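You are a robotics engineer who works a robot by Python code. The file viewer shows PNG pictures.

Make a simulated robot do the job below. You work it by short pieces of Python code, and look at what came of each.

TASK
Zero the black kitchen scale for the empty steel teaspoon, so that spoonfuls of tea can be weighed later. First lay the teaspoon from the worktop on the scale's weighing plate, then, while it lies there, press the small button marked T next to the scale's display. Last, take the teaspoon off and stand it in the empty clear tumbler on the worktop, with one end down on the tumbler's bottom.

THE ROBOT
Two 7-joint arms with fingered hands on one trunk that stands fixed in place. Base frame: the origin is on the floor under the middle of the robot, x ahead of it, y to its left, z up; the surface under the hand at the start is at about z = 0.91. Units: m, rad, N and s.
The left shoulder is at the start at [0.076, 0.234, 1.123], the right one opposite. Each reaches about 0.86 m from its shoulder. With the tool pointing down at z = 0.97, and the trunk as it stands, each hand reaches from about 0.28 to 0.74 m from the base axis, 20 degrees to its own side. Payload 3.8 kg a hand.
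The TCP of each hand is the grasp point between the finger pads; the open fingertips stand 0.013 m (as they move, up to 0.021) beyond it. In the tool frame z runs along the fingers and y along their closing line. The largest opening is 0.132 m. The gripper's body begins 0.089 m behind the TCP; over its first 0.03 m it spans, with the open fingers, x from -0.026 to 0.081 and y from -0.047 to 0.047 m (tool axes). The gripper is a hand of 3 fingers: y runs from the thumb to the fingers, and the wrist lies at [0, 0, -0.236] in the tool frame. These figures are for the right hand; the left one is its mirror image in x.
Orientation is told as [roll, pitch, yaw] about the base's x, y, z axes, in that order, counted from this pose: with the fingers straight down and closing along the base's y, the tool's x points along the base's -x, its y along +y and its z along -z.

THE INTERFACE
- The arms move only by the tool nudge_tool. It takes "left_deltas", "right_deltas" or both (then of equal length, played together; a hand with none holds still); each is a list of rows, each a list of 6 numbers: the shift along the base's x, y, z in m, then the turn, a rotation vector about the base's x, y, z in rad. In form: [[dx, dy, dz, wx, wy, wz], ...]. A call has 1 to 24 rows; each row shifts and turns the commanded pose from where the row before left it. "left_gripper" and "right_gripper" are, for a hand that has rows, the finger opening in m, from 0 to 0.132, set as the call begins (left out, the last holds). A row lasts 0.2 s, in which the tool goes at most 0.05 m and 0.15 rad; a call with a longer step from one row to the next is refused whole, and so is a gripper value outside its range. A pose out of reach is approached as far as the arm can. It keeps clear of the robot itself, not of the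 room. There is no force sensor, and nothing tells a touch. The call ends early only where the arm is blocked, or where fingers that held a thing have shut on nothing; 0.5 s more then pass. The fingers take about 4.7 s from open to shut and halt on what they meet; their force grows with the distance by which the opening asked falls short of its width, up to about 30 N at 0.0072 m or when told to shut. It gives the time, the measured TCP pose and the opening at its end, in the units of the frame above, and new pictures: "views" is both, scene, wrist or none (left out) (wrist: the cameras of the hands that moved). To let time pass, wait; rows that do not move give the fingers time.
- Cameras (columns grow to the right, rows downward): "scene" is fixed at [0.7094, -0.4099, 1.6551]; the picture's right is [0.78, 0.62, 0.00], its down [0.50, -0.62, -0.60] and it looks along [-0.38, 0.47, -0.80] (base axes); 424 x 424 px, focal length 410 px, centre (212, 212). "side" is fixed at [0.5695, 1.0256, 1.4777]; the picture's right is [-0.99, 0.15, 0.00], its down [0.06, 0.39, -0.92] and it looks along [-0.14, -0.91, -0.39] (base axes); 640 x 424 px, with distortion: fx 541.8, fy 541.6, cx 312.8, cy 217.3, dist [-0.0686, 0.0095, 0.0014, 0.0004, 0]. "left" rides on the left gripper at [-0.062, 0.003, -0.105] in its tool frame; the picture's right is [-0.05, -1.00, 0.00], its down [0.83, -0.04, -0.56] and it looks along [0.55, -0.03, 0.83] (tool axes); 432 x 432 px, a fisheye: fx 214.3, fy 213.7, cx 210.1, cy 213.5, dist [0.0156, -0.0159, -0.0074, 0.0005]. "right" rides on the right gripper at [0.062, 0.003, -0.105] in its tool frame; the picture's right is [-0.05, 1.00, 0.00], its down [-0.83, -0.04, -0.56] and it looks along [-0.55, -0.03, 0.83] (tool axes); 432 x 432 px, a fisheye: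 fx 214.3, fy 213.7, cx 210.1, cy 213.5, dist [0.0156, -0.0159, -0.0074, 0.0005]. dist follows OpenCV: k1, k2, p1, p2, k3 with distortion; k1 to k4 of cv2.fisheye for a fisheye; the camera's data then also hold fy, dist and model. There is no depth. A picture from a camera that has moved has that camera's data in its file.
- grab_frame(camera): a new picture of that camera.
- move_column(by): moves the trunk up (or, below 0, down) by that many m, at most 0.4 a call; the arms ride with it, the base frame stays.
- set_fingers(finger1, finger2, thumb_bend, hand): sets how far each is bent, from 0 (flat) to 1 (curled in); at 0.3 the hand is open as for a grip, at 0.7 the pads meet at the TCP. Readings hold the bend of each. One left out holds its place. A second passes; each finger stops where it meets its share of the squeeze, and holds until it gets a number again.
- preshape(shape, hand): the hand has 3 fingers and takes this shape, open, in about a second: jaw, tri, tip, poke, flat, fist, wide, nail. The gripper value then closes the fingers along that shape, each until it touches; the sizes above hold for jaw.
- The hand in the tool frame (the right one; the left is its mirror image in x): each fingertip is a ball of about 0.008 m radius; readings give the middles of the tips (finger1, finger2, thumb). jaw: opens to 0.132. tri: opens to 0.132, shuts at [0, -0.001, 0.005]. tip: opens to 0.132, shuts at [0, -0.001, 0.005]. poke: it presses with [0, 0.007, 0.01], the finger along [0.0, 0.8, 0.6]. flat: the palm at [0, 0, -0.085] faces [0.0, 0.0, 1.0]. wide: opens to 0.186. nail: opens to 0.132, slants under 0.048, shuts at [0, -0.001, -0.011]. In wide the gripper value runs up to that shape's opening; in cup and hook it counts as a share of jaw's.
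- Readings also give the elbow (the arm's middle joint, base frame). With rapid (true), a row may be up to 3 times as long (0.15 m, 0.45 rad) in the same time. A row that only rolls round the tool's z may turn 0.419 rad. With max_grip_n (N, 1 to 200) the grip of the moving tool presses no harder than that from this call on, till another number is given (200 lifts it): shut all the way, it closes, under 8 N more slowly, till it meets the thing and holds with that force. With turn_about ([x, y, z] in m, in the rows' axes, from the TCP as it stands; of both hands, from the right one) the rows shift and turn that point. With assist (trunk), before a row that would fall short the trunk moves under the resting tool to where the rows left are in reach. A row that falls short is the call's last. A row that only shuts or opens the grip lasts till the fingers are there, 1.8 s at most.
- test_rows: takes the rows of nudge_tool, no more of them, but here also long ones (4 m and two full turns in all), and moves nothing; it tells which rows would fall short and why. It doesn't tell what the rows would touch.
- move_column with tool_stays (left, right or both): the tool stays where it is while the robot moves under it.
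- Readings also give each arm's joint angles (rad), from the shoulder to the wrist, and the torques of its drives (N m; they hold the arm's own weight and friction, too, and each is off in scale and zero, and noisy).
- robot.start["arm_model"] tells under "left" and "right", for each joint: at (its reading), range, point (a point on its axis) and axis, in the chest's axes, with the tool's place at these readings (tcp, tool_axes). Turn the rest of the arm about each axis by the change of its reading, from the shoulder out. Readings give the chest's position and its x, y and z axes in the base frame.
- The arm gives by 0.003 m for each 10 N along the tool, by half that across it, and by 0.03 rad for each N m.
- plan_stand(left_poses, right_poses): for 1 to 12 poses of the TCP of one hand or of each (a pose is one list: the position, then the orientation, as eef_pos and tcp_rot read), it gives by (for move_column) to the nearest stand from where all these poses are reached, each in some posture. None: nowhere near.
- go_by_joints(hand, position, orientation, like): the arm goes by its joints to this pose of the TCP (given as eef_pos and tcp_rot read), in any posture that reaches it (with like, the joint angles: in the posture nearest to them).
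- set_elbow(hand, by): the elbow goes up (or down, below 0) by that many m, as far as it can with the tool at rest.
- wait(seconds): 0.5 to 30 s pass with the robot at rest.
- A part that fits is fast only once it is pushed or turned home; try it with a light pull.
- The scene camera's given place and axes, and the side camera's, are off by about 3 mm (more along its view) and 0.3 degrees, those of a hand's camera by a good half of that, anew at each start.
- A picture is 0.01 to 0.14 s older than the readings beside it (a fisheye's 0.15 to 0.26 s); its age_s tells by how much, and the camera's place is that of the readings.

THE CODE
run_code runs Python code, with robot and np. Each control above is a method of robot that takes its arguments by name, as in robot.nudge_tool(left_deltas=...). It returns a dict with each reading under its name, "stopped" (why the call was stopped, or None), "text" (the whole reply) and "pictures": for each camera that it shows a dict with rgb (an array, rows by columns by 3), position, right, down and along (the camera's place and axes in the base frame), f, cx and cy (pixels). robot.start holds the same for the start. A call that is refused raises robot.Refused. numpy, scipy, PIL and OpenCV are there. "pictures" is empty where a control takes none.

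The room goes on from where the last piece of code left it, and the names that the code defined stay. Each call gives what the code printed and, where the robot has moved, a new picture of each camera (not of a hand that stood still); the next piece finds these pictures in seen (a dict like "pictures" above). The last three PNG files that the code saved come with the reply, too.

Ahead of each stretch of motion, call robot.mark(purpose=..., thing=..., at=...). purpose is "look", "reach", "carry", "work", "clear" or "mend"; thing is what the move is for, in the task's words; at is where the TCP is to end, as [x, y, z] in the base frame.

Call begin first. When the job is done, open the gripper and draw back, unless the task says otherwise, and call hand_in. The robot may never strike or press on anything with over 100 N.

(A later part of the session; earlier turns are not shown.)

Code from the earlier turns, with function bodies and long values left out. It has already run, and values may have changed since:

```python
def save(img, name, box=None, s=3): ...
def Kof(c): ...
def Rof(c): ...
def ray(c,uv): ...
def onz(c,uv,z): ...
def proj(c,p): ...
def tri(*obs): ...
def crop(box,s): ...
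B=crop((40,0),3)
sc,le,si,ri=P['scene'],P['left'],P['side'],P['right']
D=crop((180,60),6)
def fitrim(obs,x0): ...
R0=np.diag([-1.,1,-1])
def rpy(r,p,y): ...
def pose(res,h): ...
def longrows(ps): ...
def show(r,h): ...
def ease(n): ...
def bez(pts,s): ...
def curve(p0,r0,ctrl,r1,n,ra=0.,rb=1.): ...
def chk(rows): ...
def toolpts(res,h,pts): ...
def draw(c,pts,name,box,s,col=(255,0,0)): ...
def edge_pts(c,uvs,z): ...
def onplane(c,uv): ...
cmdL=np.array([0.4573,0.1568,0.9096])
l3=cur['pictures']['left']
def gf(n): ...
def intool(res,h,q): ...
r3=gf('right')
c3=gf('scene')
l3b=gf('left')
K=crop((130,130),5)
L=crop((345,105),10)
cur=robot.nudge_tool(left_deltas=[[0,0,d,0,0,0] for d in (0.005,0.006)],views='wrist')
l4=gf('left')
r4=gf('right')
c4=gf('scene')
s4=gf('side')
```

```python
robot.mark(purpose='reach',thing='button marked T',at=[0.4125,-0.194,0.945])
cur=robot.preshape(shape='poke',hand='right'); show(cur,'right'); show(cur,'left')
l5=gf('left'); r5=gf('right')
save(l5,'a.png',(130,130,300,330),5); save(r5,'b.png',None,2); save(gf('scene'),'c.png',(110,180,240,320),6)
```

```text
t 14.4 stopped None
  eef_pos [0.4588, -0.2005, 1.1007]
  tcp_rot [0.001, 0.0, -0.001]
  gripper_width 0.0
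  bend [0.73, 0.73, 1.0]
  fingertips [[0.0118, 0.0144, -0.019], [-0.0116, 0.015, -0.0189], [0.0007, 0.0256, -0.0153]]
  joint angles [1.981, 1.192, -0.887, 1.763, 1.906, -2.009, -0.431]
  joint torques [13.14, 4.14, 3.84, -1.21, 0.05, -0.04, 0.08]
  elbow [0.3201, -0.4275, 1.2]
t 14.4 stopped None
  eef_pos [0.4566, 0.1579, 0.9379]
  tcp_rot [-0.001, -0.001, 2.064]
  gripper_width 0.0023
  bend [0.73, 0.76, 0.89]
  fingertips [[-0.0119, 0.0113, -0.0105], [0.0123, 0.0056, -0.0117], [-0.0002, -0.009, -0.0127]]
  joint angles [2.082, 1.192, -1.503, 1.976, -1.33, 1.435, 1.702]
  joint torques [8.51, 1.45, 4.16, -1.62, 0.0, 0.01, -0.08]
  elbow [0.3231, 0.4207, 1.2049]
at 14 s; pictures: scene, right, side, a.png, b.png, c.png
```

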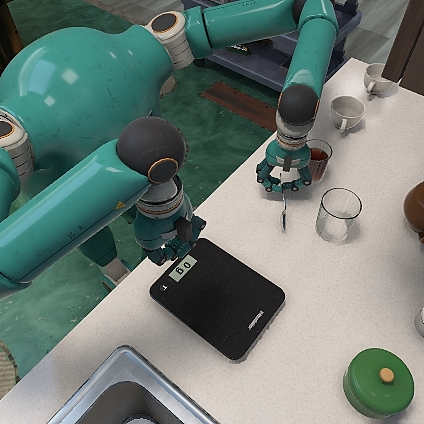

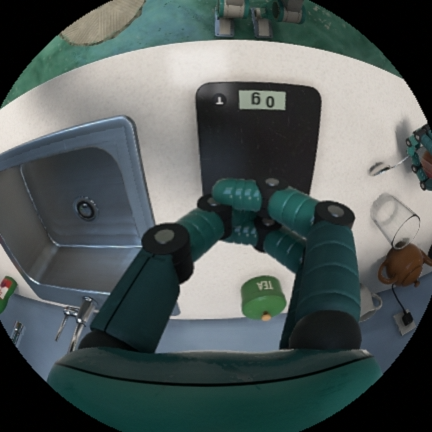

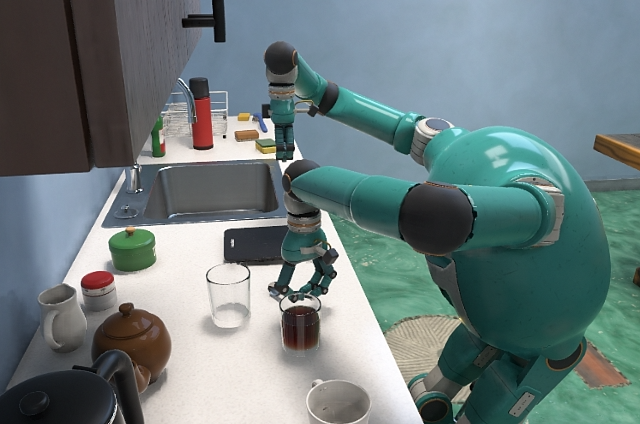

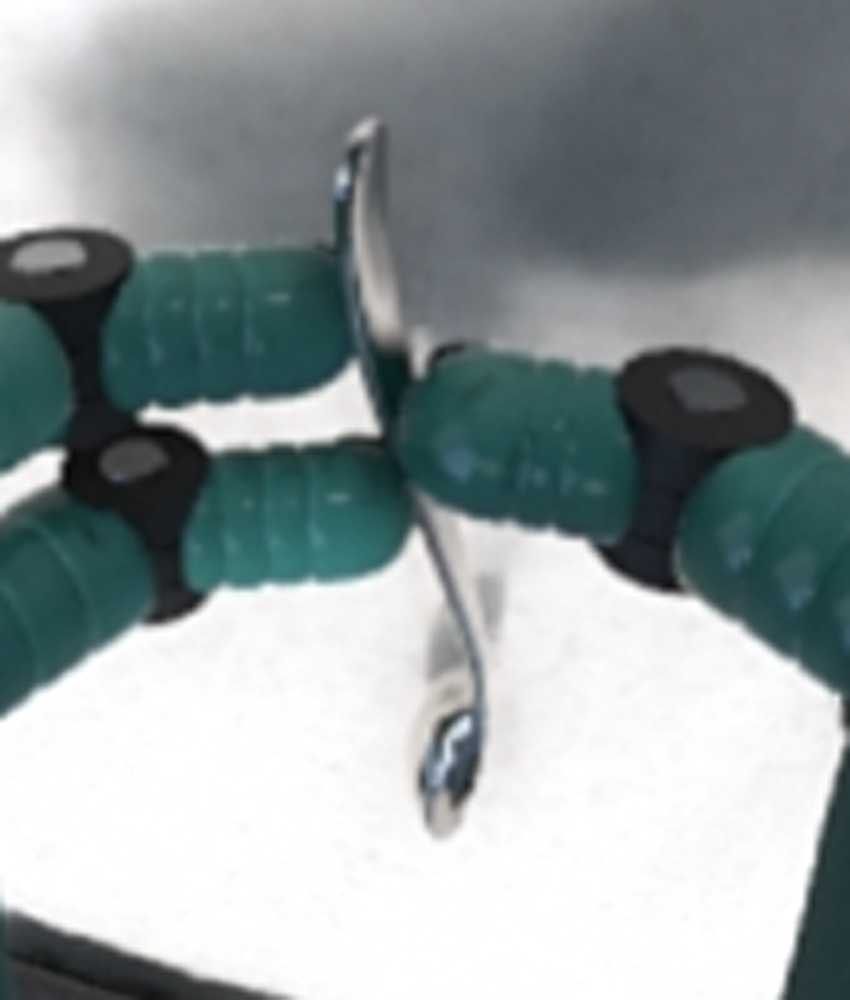

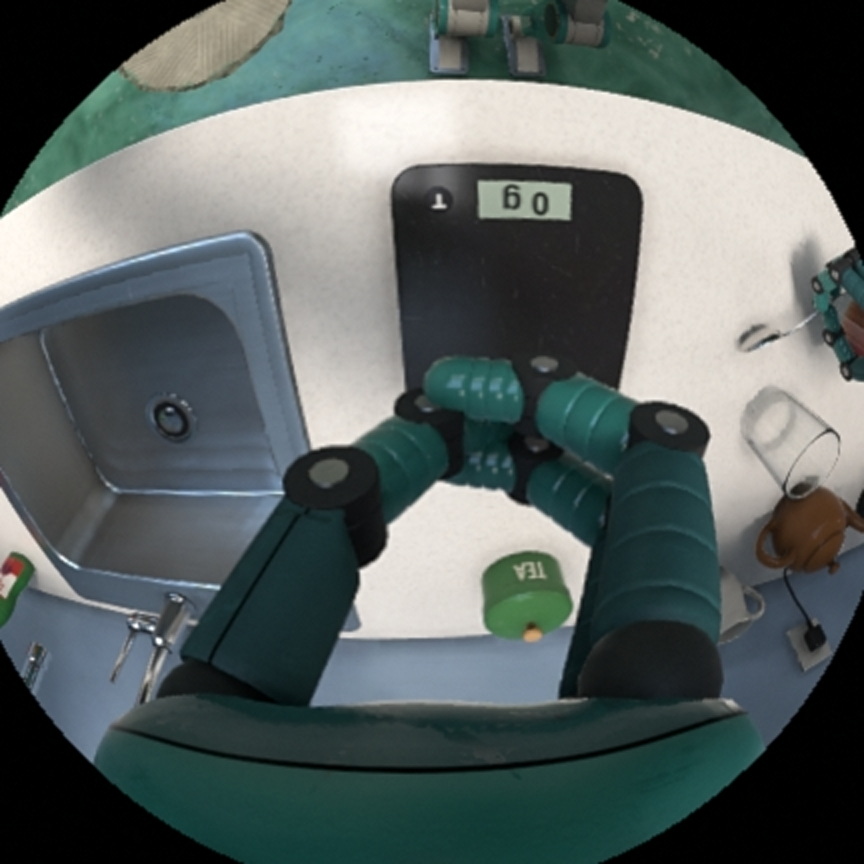

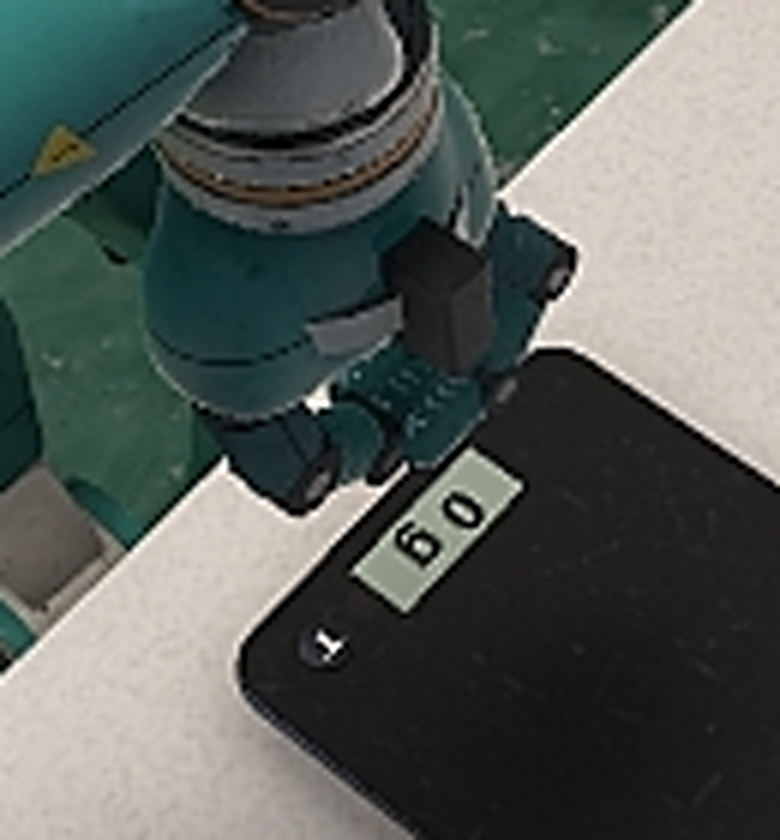

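```python
x=robot.grab_frame(camera='right'); print(x['text'])
save(x['pictures']['right'],'b.png',(90,130,380,370),3.5)
save(gf('left'),'a.png',(130,130,300,330),5); save(gf('scene'),'c.png',(110,180,240,320),6)
```

```text
taken
at 14 s; pictures: b.png, a.png, c.png
```

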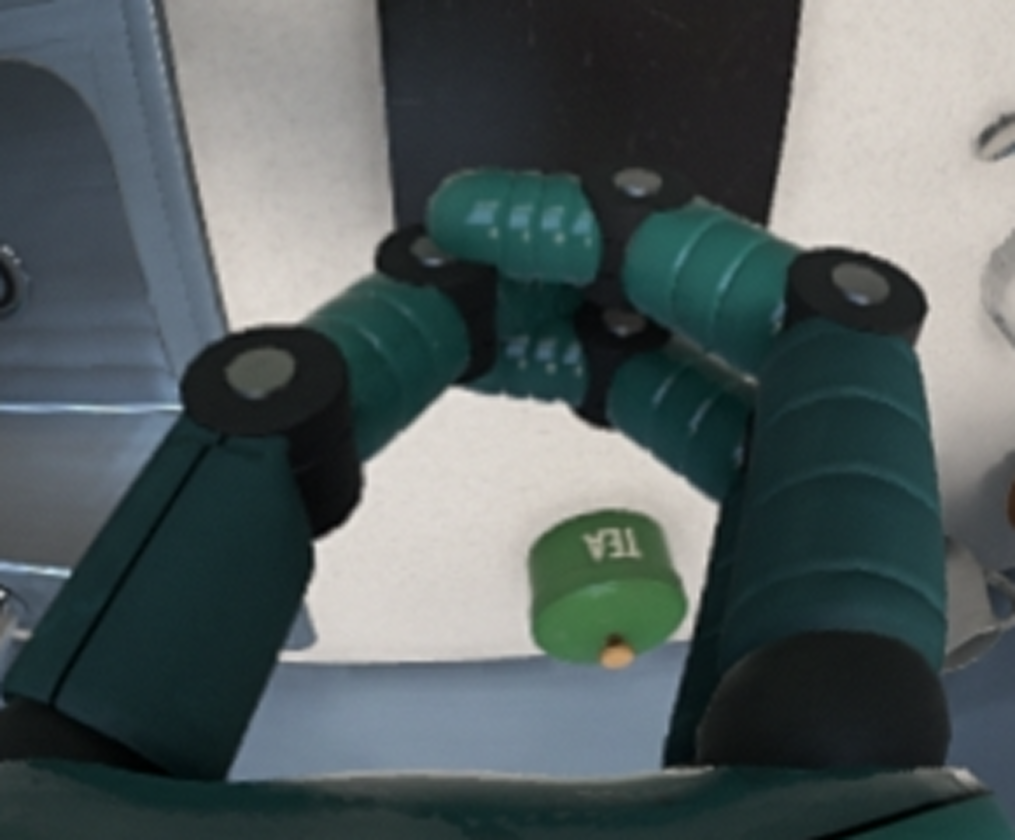

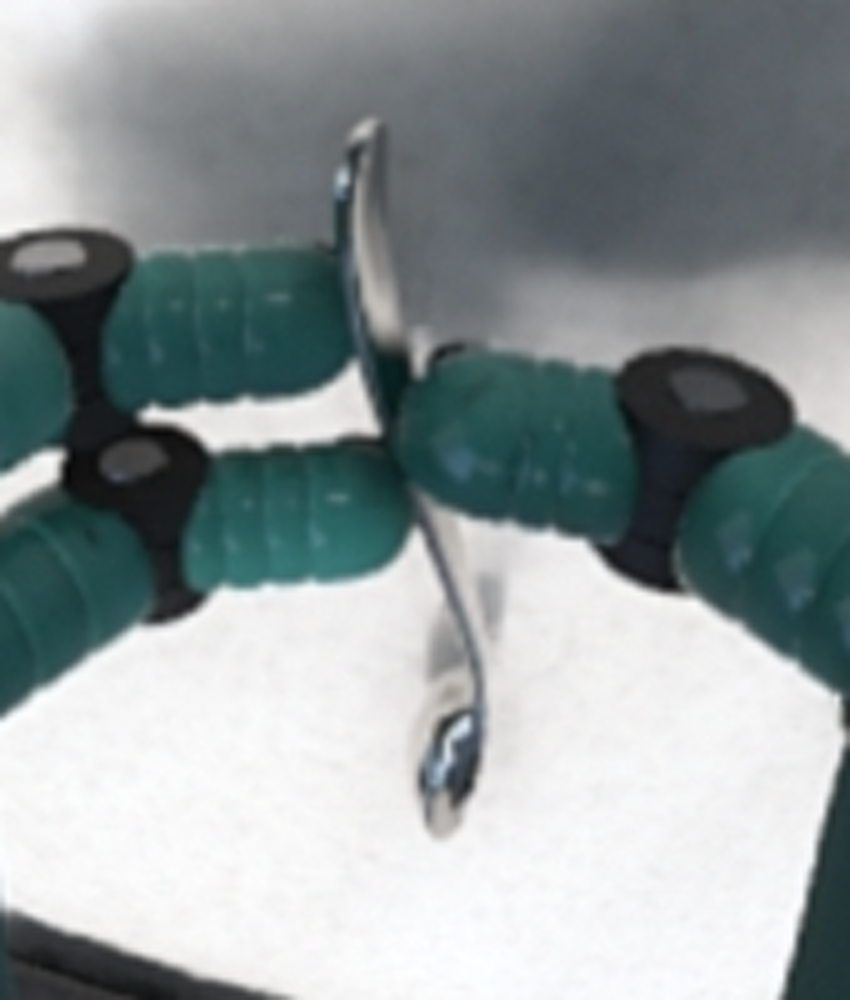

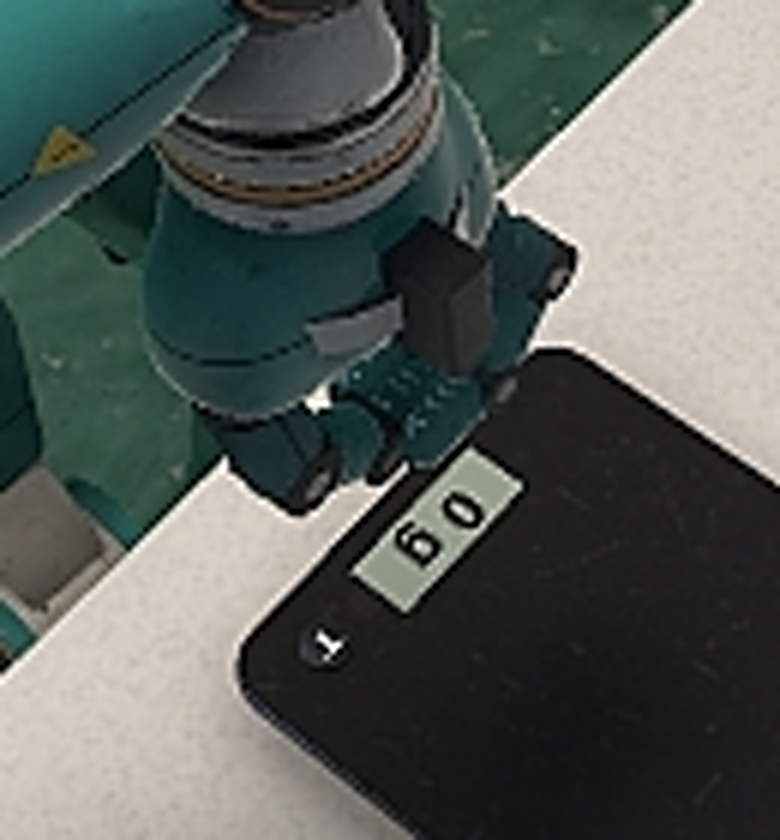

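```python
for a,b in [((948,500),(636,188)),((958,455),(633,301)),((1033,473),(356,293)),((1022,517),(354,181))]: print(tri((le,B(*a)),(ri,D(*b))))
RL=rpy(0,0,118.3)
Rp=rpy(0,9,35); print('tool x',Rp.as_matrix()@R0@[1,0,0])
place=np.array([0.54,-0.103,0.931])
print(robot.test_rows(left_deltas=longrows([(cmdL,RL),([0.47,0.13,0.985],RL),(place+[0,0,0.04],Rp),(place,Rp)]))['text'])
robot.mark(purpose='carry',thing='steel teaspoon',at=list(map(float,place)))
tg=np.array([0.463,0.146,0.972])
rows=longrows(curve(cmdL,RL,[cmdL+[0,0,0.02],tg],RL,6)); chk(rows)
cur=robot.nudge_tool(left_deltas=rows,views='wrist'); cmdL=tg; show(cur,'left'); show(cur,'right')
save(gf('left'),'a.png',(130,130,300,330),5); save(gf('right'),'b.png',None,2)
```

```text
(array([ 0.3991, -0.1021,  0.9289]), [0.0001, 0.0001])
(array([ 0.4245, -0.1014,  0.9272]), [0.0002, 0.0002])
(array([ 0.425 , -0.1628,  0.9281]), [0.0007, 0.0007])
(array([ 0.3994, -0.1627,  0.9309]), [0.0005, 0.0005])
tool x [-0.8091 -0.5665  0.1564]
every row is in reach
left fingertips at the last pose, as now bent (base frame): [[0.545, -0.086, 0.941], [0.529, -0.105, 0.945], [0.547, -0.109, 0.945]]
rows 6 max step 0.0076 0.0
t 16.1 stopped None
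  eef_pos [0.4626, 0.1463, 0.9723]
  tcp_rot [-0.001, -0.001, 2.064]
  gripper_width 0.0023
  bend [0.73, 0.76, 0.89]
  fingertips [[-0.0119, 0.0113, -0.0105], [0.0123, 0.0056, -0.0117], [-0.0002, -0.009, -0.0127]]
  joint angles [2.136, 1.168, -1.466, 1.916, -1.269, 1.501, 1.689]
  joint torques [7.9, 0.42, 4.34, -1.67, 0.01, 0.11, -0.16]
  elbow [0.3258, 0.413, 1.2226]
t 16.1 stopped None
  eef_pos [0.4588, -0.2005, 1.1006]
  tcp_rot [0.001, 0.0, -0.001]
  gripper_width 0.0
  bend [0.73, 0.73, 1.0]
  fingertips [[0.0121, 0.0156, -0.0218], [-0.0117, 0.0166, -0.0216], [0.0005, 0.0265, -0.0184]]
  joint angles [1.981, 1.192, -0.887, 1.763, 1.906, -2.009, -0.431]
  joint torques [13.0, 4.64, 3.76, -1.11, 0.04, -0.05, 0.04]
  elbow [0.3217, -0.4294, 1.1993]
at 16 s; pictures: scene, left, side, a.png, b.png
```

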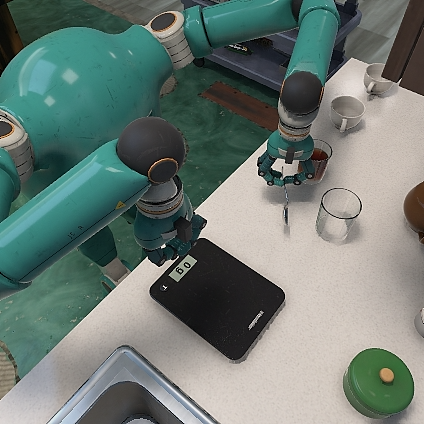

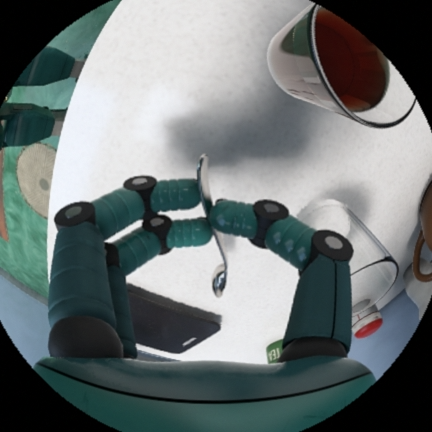

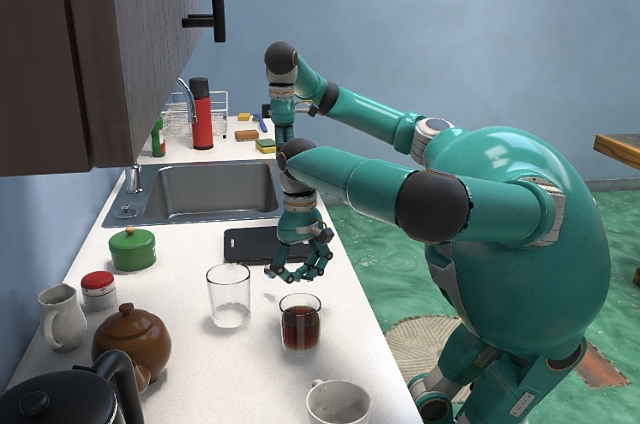

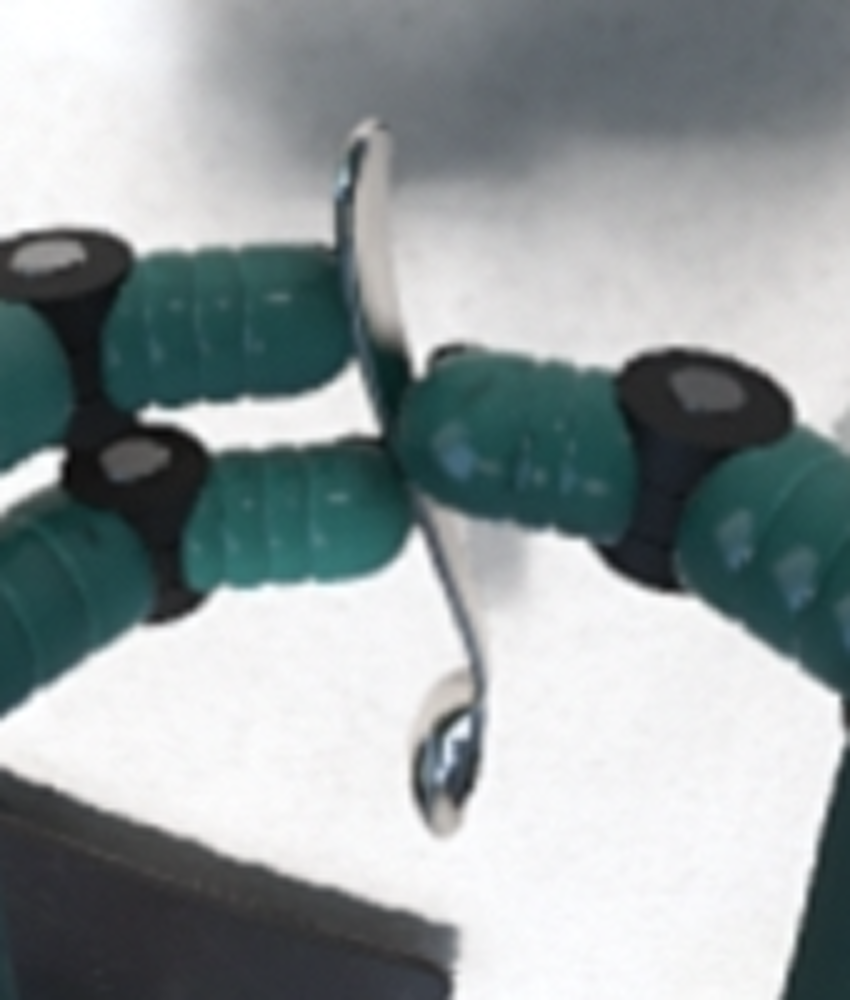

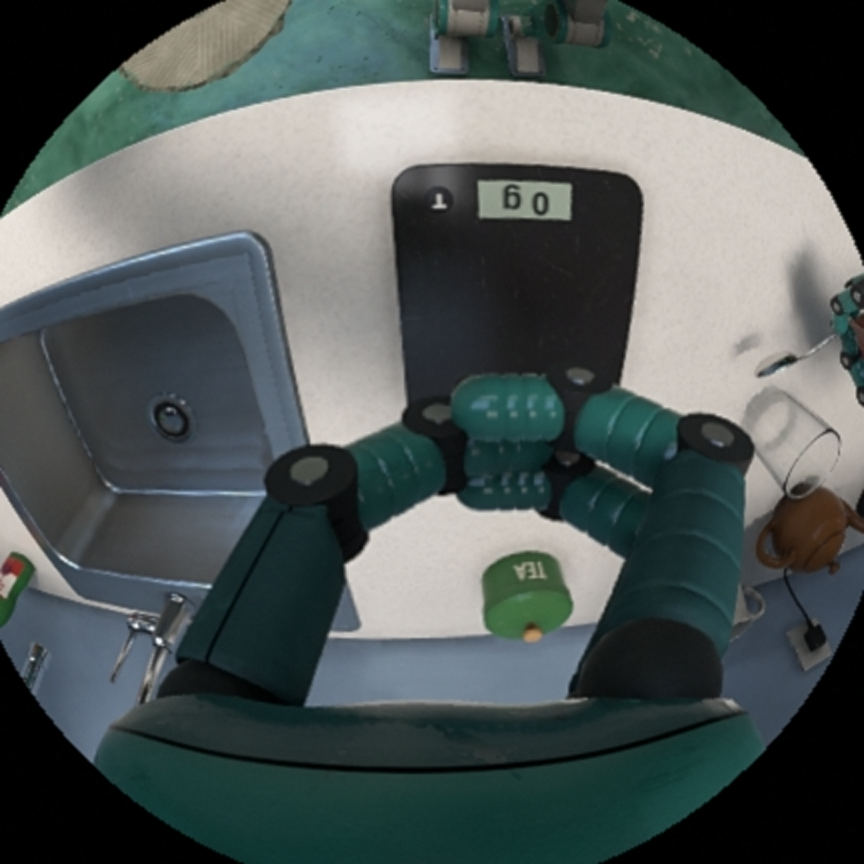

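```python
cmdR=np.array([0.4588,-0.2005,1.1006]); RR=rpy(0,0,0)
tgL=place+[0,0,0.008]; tgR=np.array([0.4125,-0.194,1.02])
rl=longrows(curve(cmdL,RL,[[0.485,0.07,0.985],[0.54,-0.10,0.985],[0.54,-0.103,0.965],tgL],Rp,22,0,0.85)); chk(rl)
rr=longrows(curve(cmdR,RR,[[0.41,-0.21,1.08],[0.41,-0.20,1.04],tgR],RR,22)); chk(rr)
t=robot.test_rows(left_deltas=rl,right_deltas=rr)['text']; print(t)
if t.startswith('every row'):
    cur=robot.nudge_tool(left_deltas=rl,right_deltas=rr,views='wrist'); print(cur['text'])
    cmdL,RL,cmdR=tgL,Rp,tgR
    l6,r6=gf('left'),gf('right')
    save(l6,'a.png',(100,110,330,350),4); save(r6,'b.png',None,2.5); save(gf('side'),'c.png',(210,180,340,280),7)
```

```text
rows 22 max step 0.0237 0.093
rows 22 max step 0.0071 0.0
every row is in reach
left fingertips at the last pose, as now bent (base frame): [[0.545, -0.086, 0.949], [0.529, -0.105, 0.954], [0.547, -0.109, 0.953]]
right fingertips at the last pose, as now bent (base frame): [[0.4, -0.177, 1.041], [0.424, -0.177, 1.041], [0.412, -0.167, 1.038]]
time_s: 20.9
left_eef_pos: [0.5408, -0.1029, 0.9409]
left_tcp_rot: [0.004, 0.156, 0.612]
left_gripper_width: 0.0018
left_shape: nail
left_bend: [0.73, 0.76, 0.89]
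left_fingertips: [[-0.0119, 0.0113, -0.0105], [0.0123, 0.0056, -0.0117], [-0.0002, -0.009, -0.0127]]
left_joint angles: [2.103, 0.295, -1.339, 0.859, -1.299, 1.602, 0.063]
left_joint torques: [10.32, 2.74, 2.67, -0.82, 0.04, -0.02, -0.08]
left_elbow: [0.3867, 0.1573, 1.1577]
right_eef_pos: [0.4129, -0.1937, 1.0193]
right_tcp_rot: [0.001, 0.0, -0.001]
right_gripper_width: 0.0
right_shape: poke
right_bend: [0.73, 0.73, 1.0]
right_fingertips: [[0.0122, 0.0173, -0.0223], [-0.0122, 0.0173, -0.0221], [-0.0006, 0.0284, -0.0187]]
right_joint angles: [1.962, 1.337, -1.103, 2.082, 1.923, -1.717, -0.33]
right_joint torques: [11.58, 4.45, 3.63, -1.27, 0.14, -0.06, 0.07]
right_elbow: [0.2917, -0.4603, 1.2009]
left joints allow a turn about the tool's z of: [2.967, -2.967]
right joints allow a turn about the tool's z of: [3.316, -2.618]
trunk travel left (down, up): [-0.409, 0.073]
chest position: [0.0304, 0.0001, 1.1096]
chest axes: [[0.9233, 0.0, -0.384], [0.0, 1.0, 0.0001], [0.384, -0.0001, 0.9233]]
at 21 s; pictures: scene, right, left, side, a.png, b.png, c.png
```

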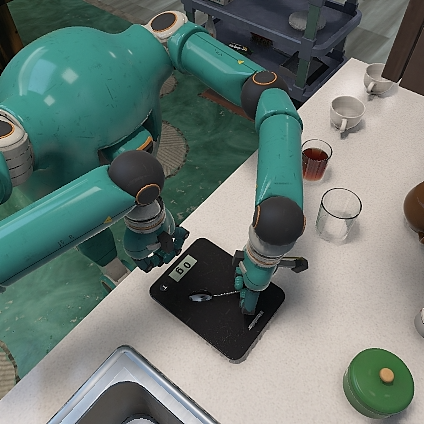

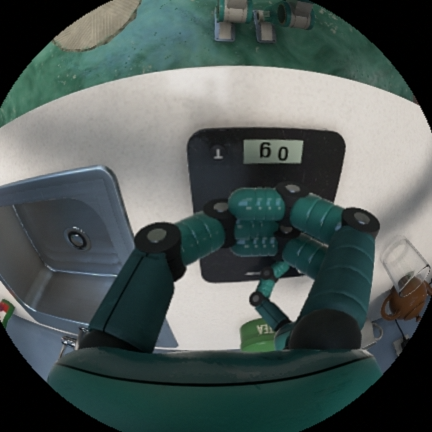

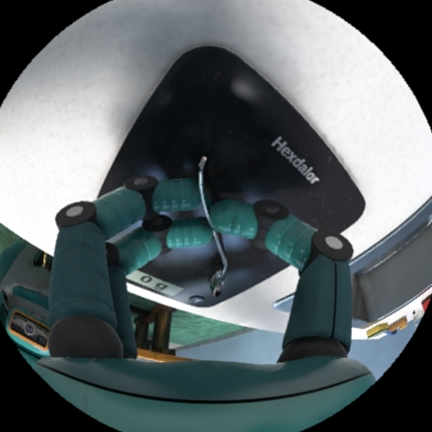

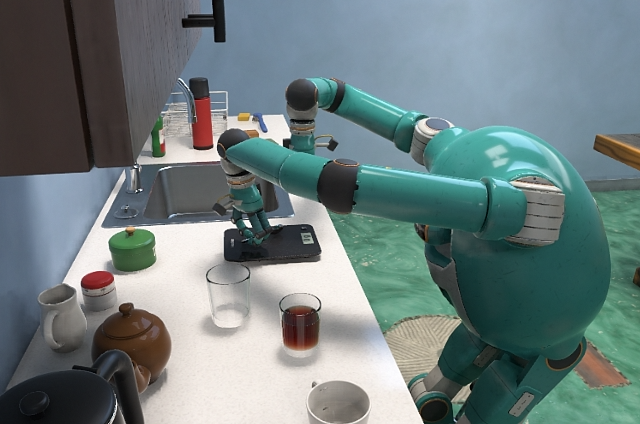

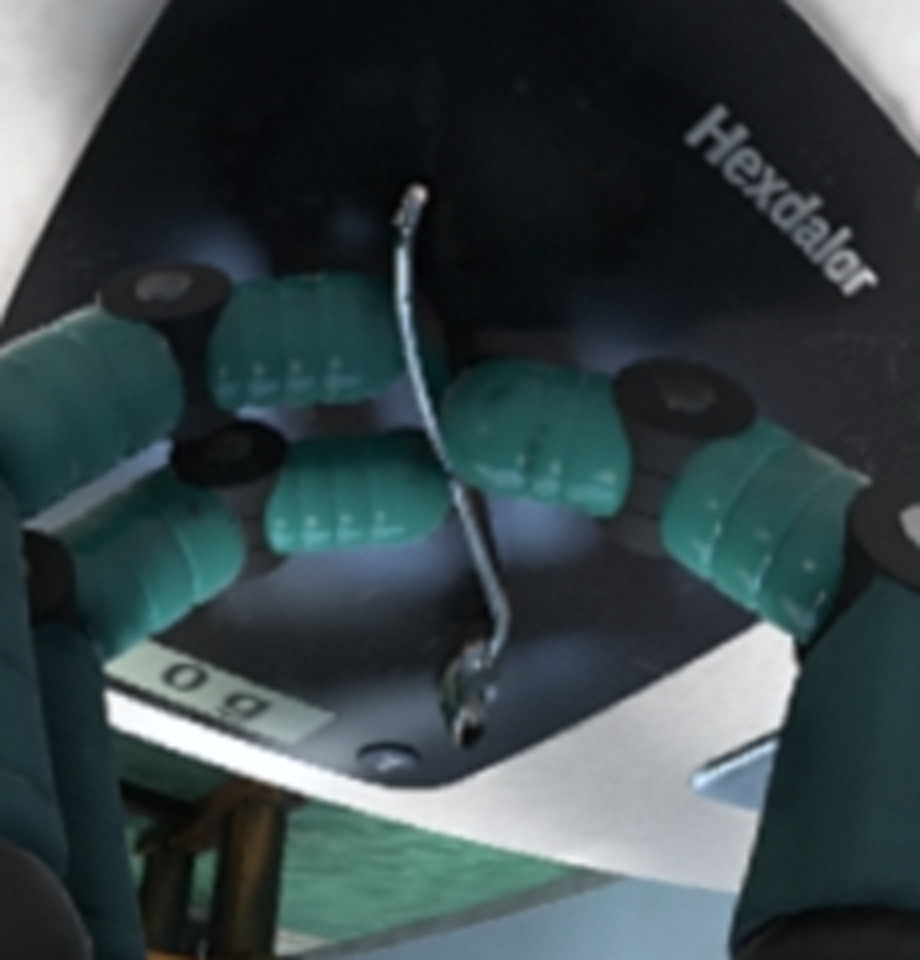

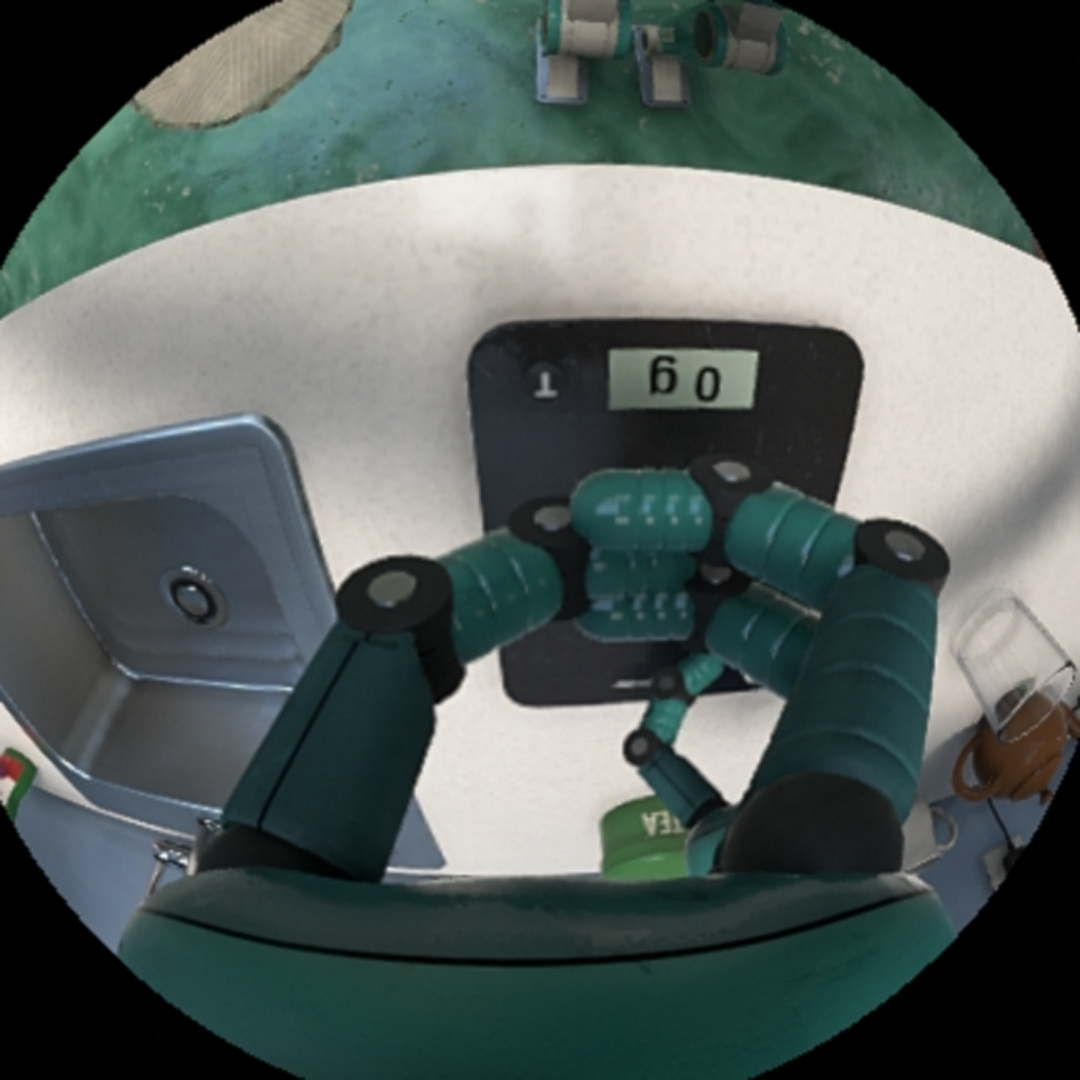

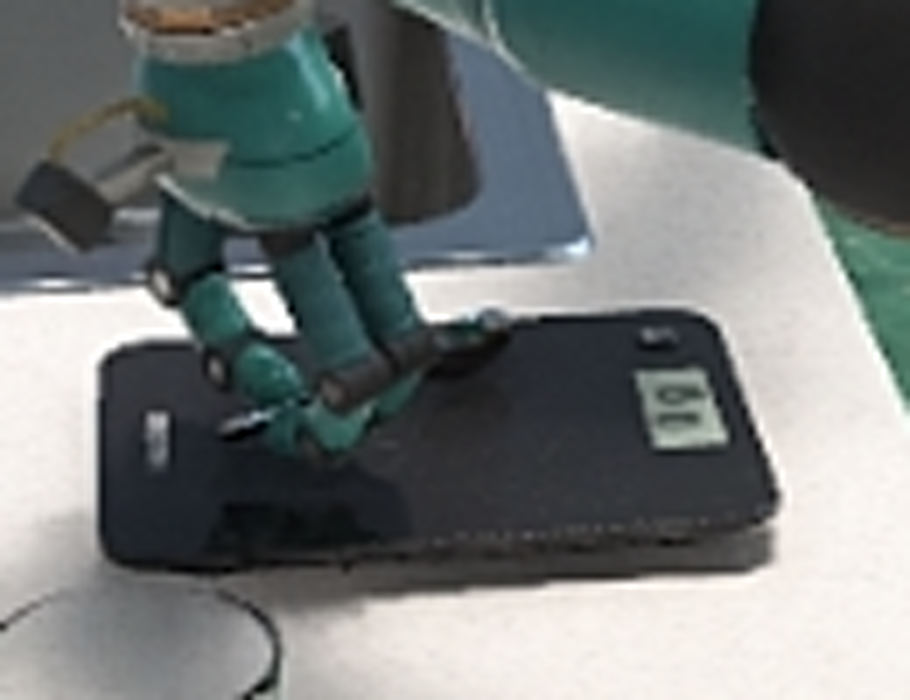

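```python
Rq=rpy(-7,9,35); tg=cmdL+[0,0,-0.009]
rows=longrows(curve(cmdL,RL,[tg],Rq,5)); chk(rows)
cur=robot.nudge_tool(left_deltas=rows); cmdL,RL=tg,Rq; show(cur,'left')
l7=gf('left'); save(l7,'a.png',(100,110,330,350),4); save(gf('right'),'b.png',(170,110,370,200),4); save(gf('scene'),'c.png',(140,230,300,370),6)
```

```text
rows 5 max step 0.0021 0.029
t 22.2 stopped None
  eef_pos [0.539, -0.104, 0.9313]
  tcp_rot [-0.12, 0.156, 0.607]
  gripper_width 0.0018
  bend [0.73, 0.76, 0.89]
  fingertips [[-0.0119, 0.0113, -0.0105], [0.0123, 0.0056, -0.0117], [-0.0002, -0.009, -0.0127]]
  joint angles [2.049, 0.414, -1.321, 1.093, -1.342, 1.454, 0.159]
  joint torques [10.89, 2.63, 3.25, -0.38, 0.07, -0.13, -0.01]
  elbow [0.3945, 0.1972, 1.1505]
at 22 s; pictures: scene, left, side, a.png, b.png, c.png
```

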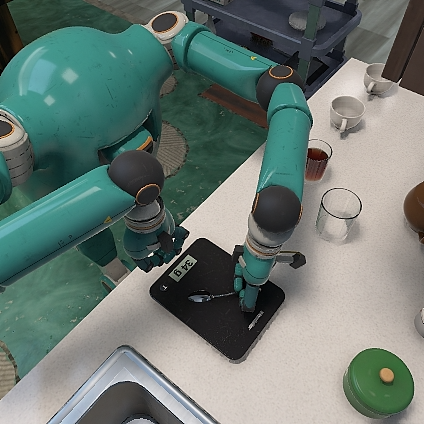

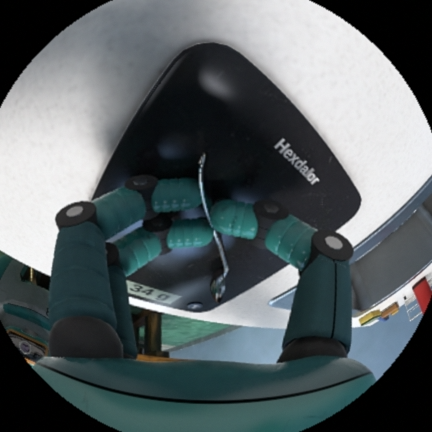

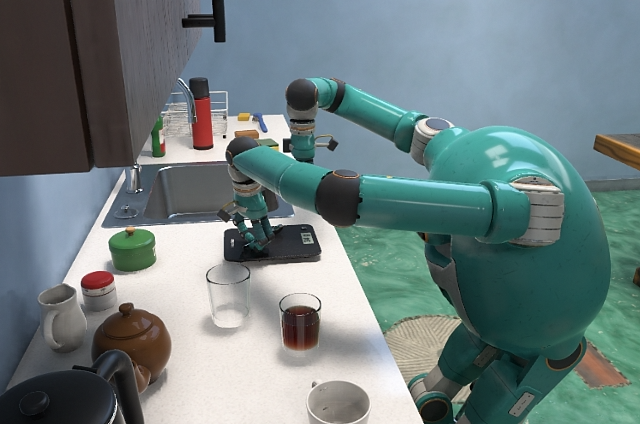

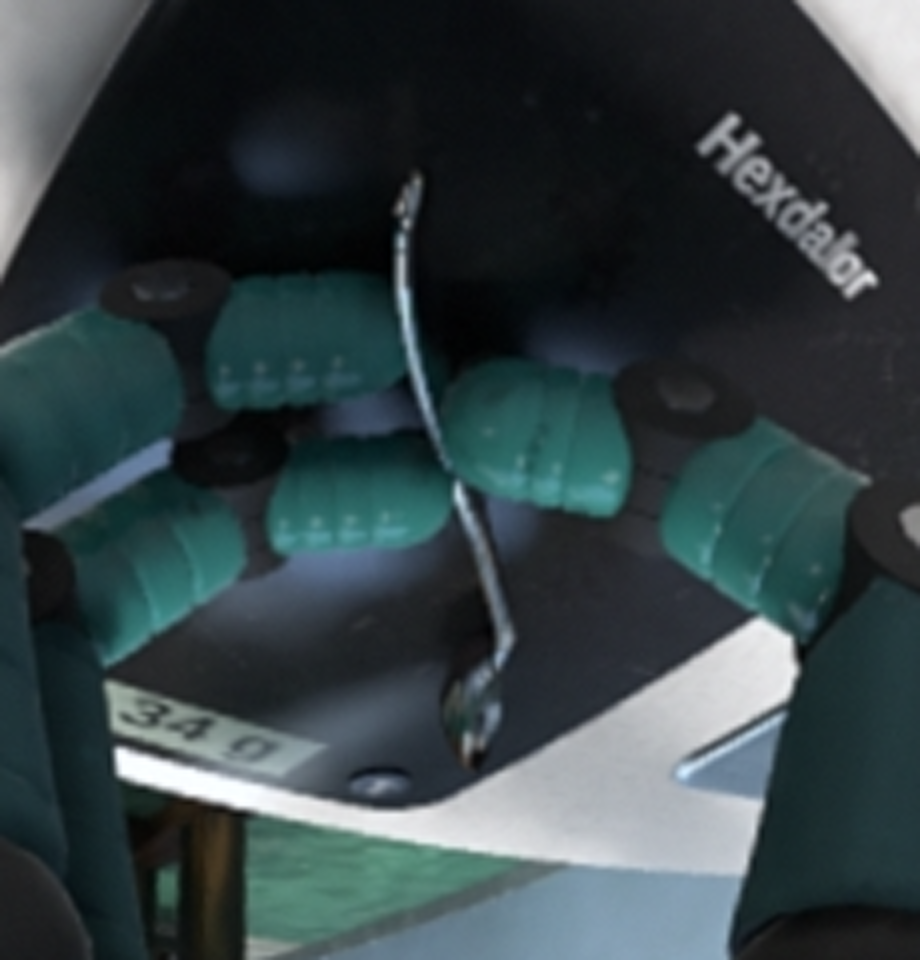

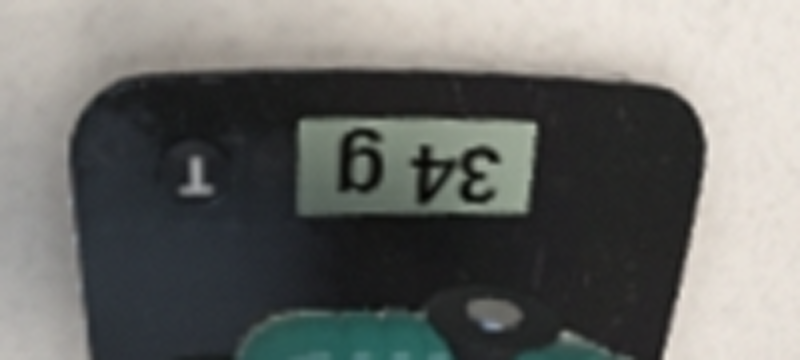

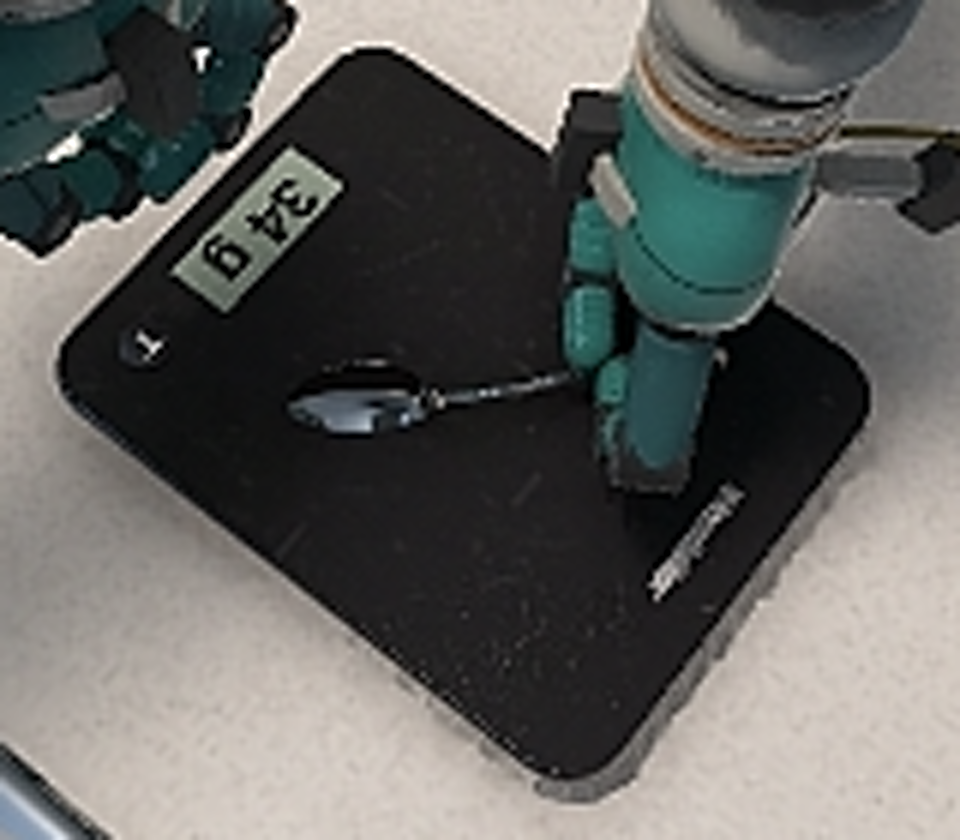

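```python
robot.mark(purpose='clear',thing='steel teaspoon',at=[0.54,-0.103,0.975])
cur=robot.nudge_tool(left_deltas=[[0]*6],left_gripper=0.024); show(cur,'left')
l8=gf('left'); save(l8,'a.png',(100,110,330,350),4); save(gf('scene'),'c.png',(140,230,300,370),6)
```

```text
t 23.6 stopped None
  eef_pos [0.5389, -0.1042, 0.9312]
  tcp_rot [-0.12, 0.156, 0.607]
  gripper_width 0.023
  bend [0.68, 0.69, 0.51]
  fingertips [[-0.0116, 0.0192, -0.0108], [0.0111, 0.0192, -0.0111], [0.0005, -0.0209, -0.0126]]
  joint angles [2.049, 0.412, -1.321, 1.091, -1.34, 1.454, 0.157]
  joint torques [10.88, 2.27, 3.41, -0.41, 0.02, -0.1, -0.12]
  elbow [0.3945, 0.1972, 1.1505]
at 24 s; pictures: scene, left, side, a.png, c.png
```

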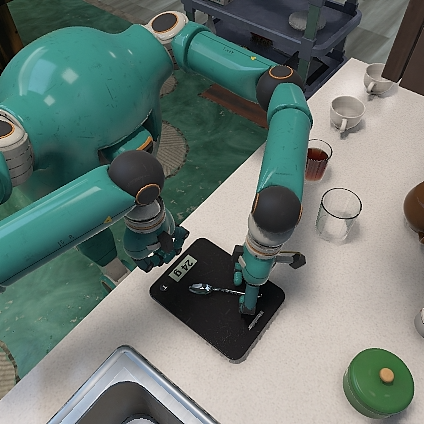

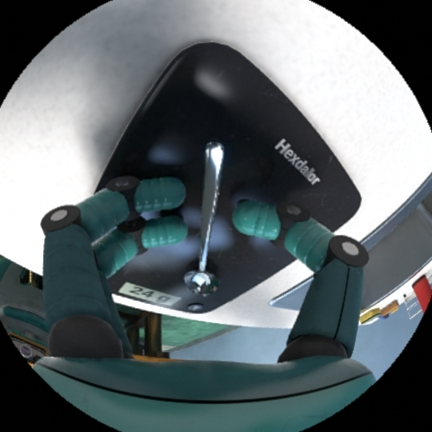

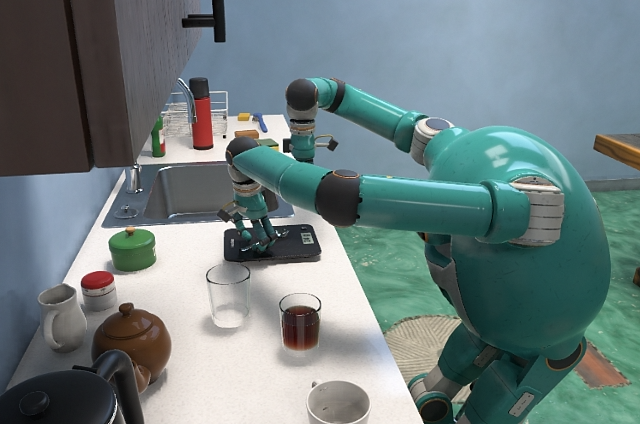

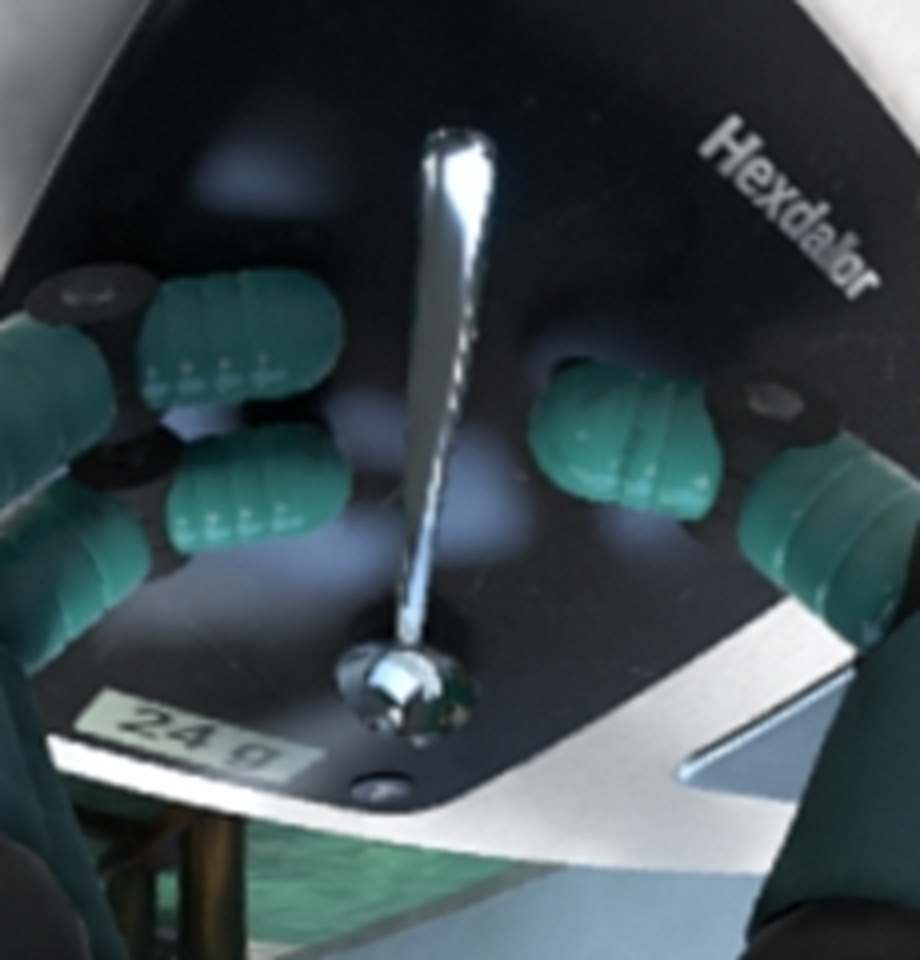

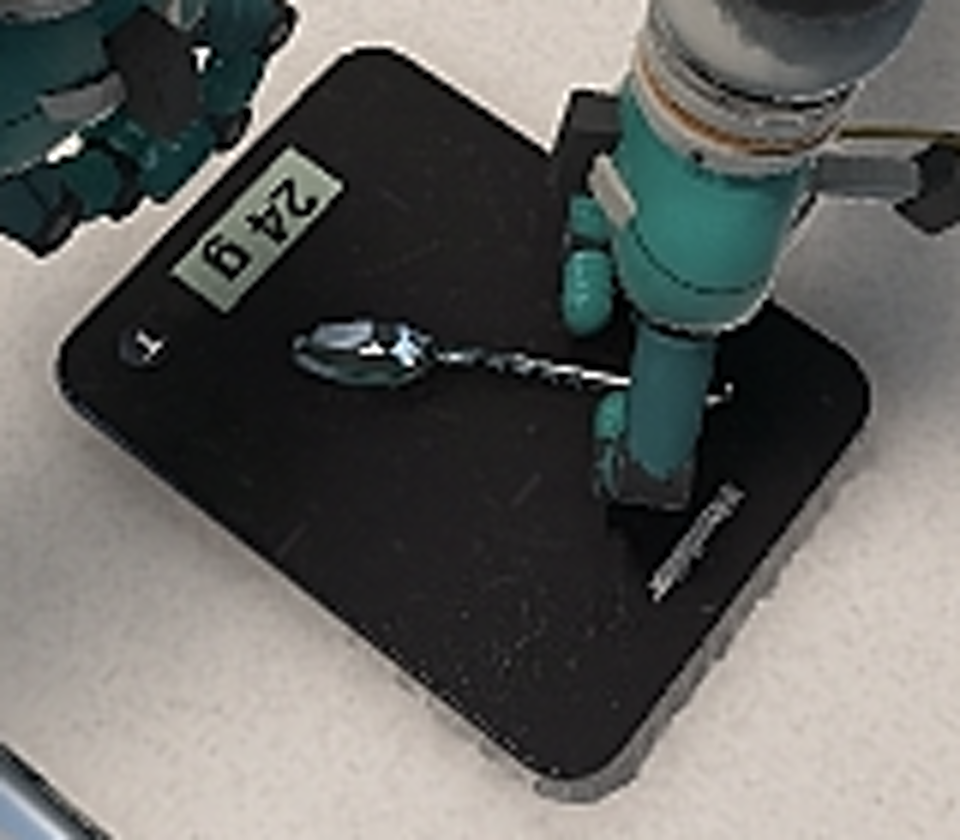

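```python
M=crop((100,110),4)
e=onz(l8,M(461,128),0.931); nk=onz(l8,M(409,645),0.942); tp=onz(l8,M(403,741),0.94); mid=onz(l8,M(440,370),0.932)
print(e,mid,nk,tp,np.linalg.norm(e-tp))
u2=(tp-e)[:2]; u2/=np.linalg.norm(u2); yaw2=np.degrees(np.arctan2(-u2[1],-u2[0])); G2=e[:2]+0.033*u2; print(yaw2,G2)
N=crop((170,110),4)
print('button',tri((r6,N(196,174)),(l8,M(383,789))),tri((r6,N(196,174)),(ri,D(239,242)),(l8,M(383,789)),(le,B(1053,501))))
tg=np.array([G2[0],G2[1],0.972]); R2=rpy(0,0,yaw2)
rows=longrows(curve(cmdL,RL,[cmdL+[0,0,0.025],tg],R2,7,0.15,1)); chk(rows)
cur=robot.nudge_tool(left_deltas=rows); cmdL,RL=tg,R2; show(cur,'left')
robot.mark(purpose='reach',thing='button marked T',at=[0.4125,-0.182,0.945])
cur=robot.set_fingers(thumb_bend=0.7,hand='right'); show(cur,'right')
l9=gf('left'); r9=gf('right'); save(l9,'a.png',(130,80,300,310),4); save(r9,'b.png',(110,110,390,310),4); save(gf('scene'),'c.png',(110,200,300,370),5)
```

```text
[ 0.569  -0.0836  0.931 ] [ 0.5388 -0.1045  0.932 ] [ 0.4908 -0.1343  0.942 ] [ 0.4539 -0.1606  0.94  ] 0.1386838287652393
33.786371485177796 [ 0.5415 -0.102 ]
button (array([ 0.4125, -0.185 ,  0.9321]), [0.0003, 0.0003]) (array([ 0.4126, -0.1856,  0.9316]), [0.0008, 0.0011, 0.0005, 0.0007])
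rows 7 max step 0.008 0.04
t 25.4 stopped None
  eef_pos [0.5407, -0.1029, 0.9731]
  tcp_rot [0.004, 0.005, 0.586]
  gripper_width 0.0231
  bend [0.68, 0.69, 0.51]
  fingertips [[-0.0116, 0.0192, -0.0108], [0.0111, 0.0192, -0.0111], [0.0005, -0.0209, -0.0126]]
  joint angles [2.19, 0.302, -1.37, 0.932, -1.356, 1.628, 0.122]
  joint torques [11.23, 3.38, 2.99, -2.04, -0.07, 0.22, -0.06]
  elbow [0.3813, 0.153, 1.1871]
t 26.7 stopped None
  eef_pos [0.4128, -0.1938, 1.0195]
  tcp_rot [0.001, 0.0, -0.001]
  gripper_width 0.0
  bend [0.75, 0.75, 1.0]
  fingertips [[0.0125, 0.0143, -0.0225], [-0.0118, 0.0141, -0.0227], [-0.0002, 0.0233, -0.0222]]
  joint angles [1.962, 1.337, -1.103, 2.082, 1.923, -1.717, -0.33]
  joint torques [11.68, 4.06, 3.95, -1.35, 0.05, -0.07, 0.1]
  elbow [0.2917, -0.4603, 1.2009]
at 27 s; pictures: scene, left, side, a.png, b.png, c.png
```

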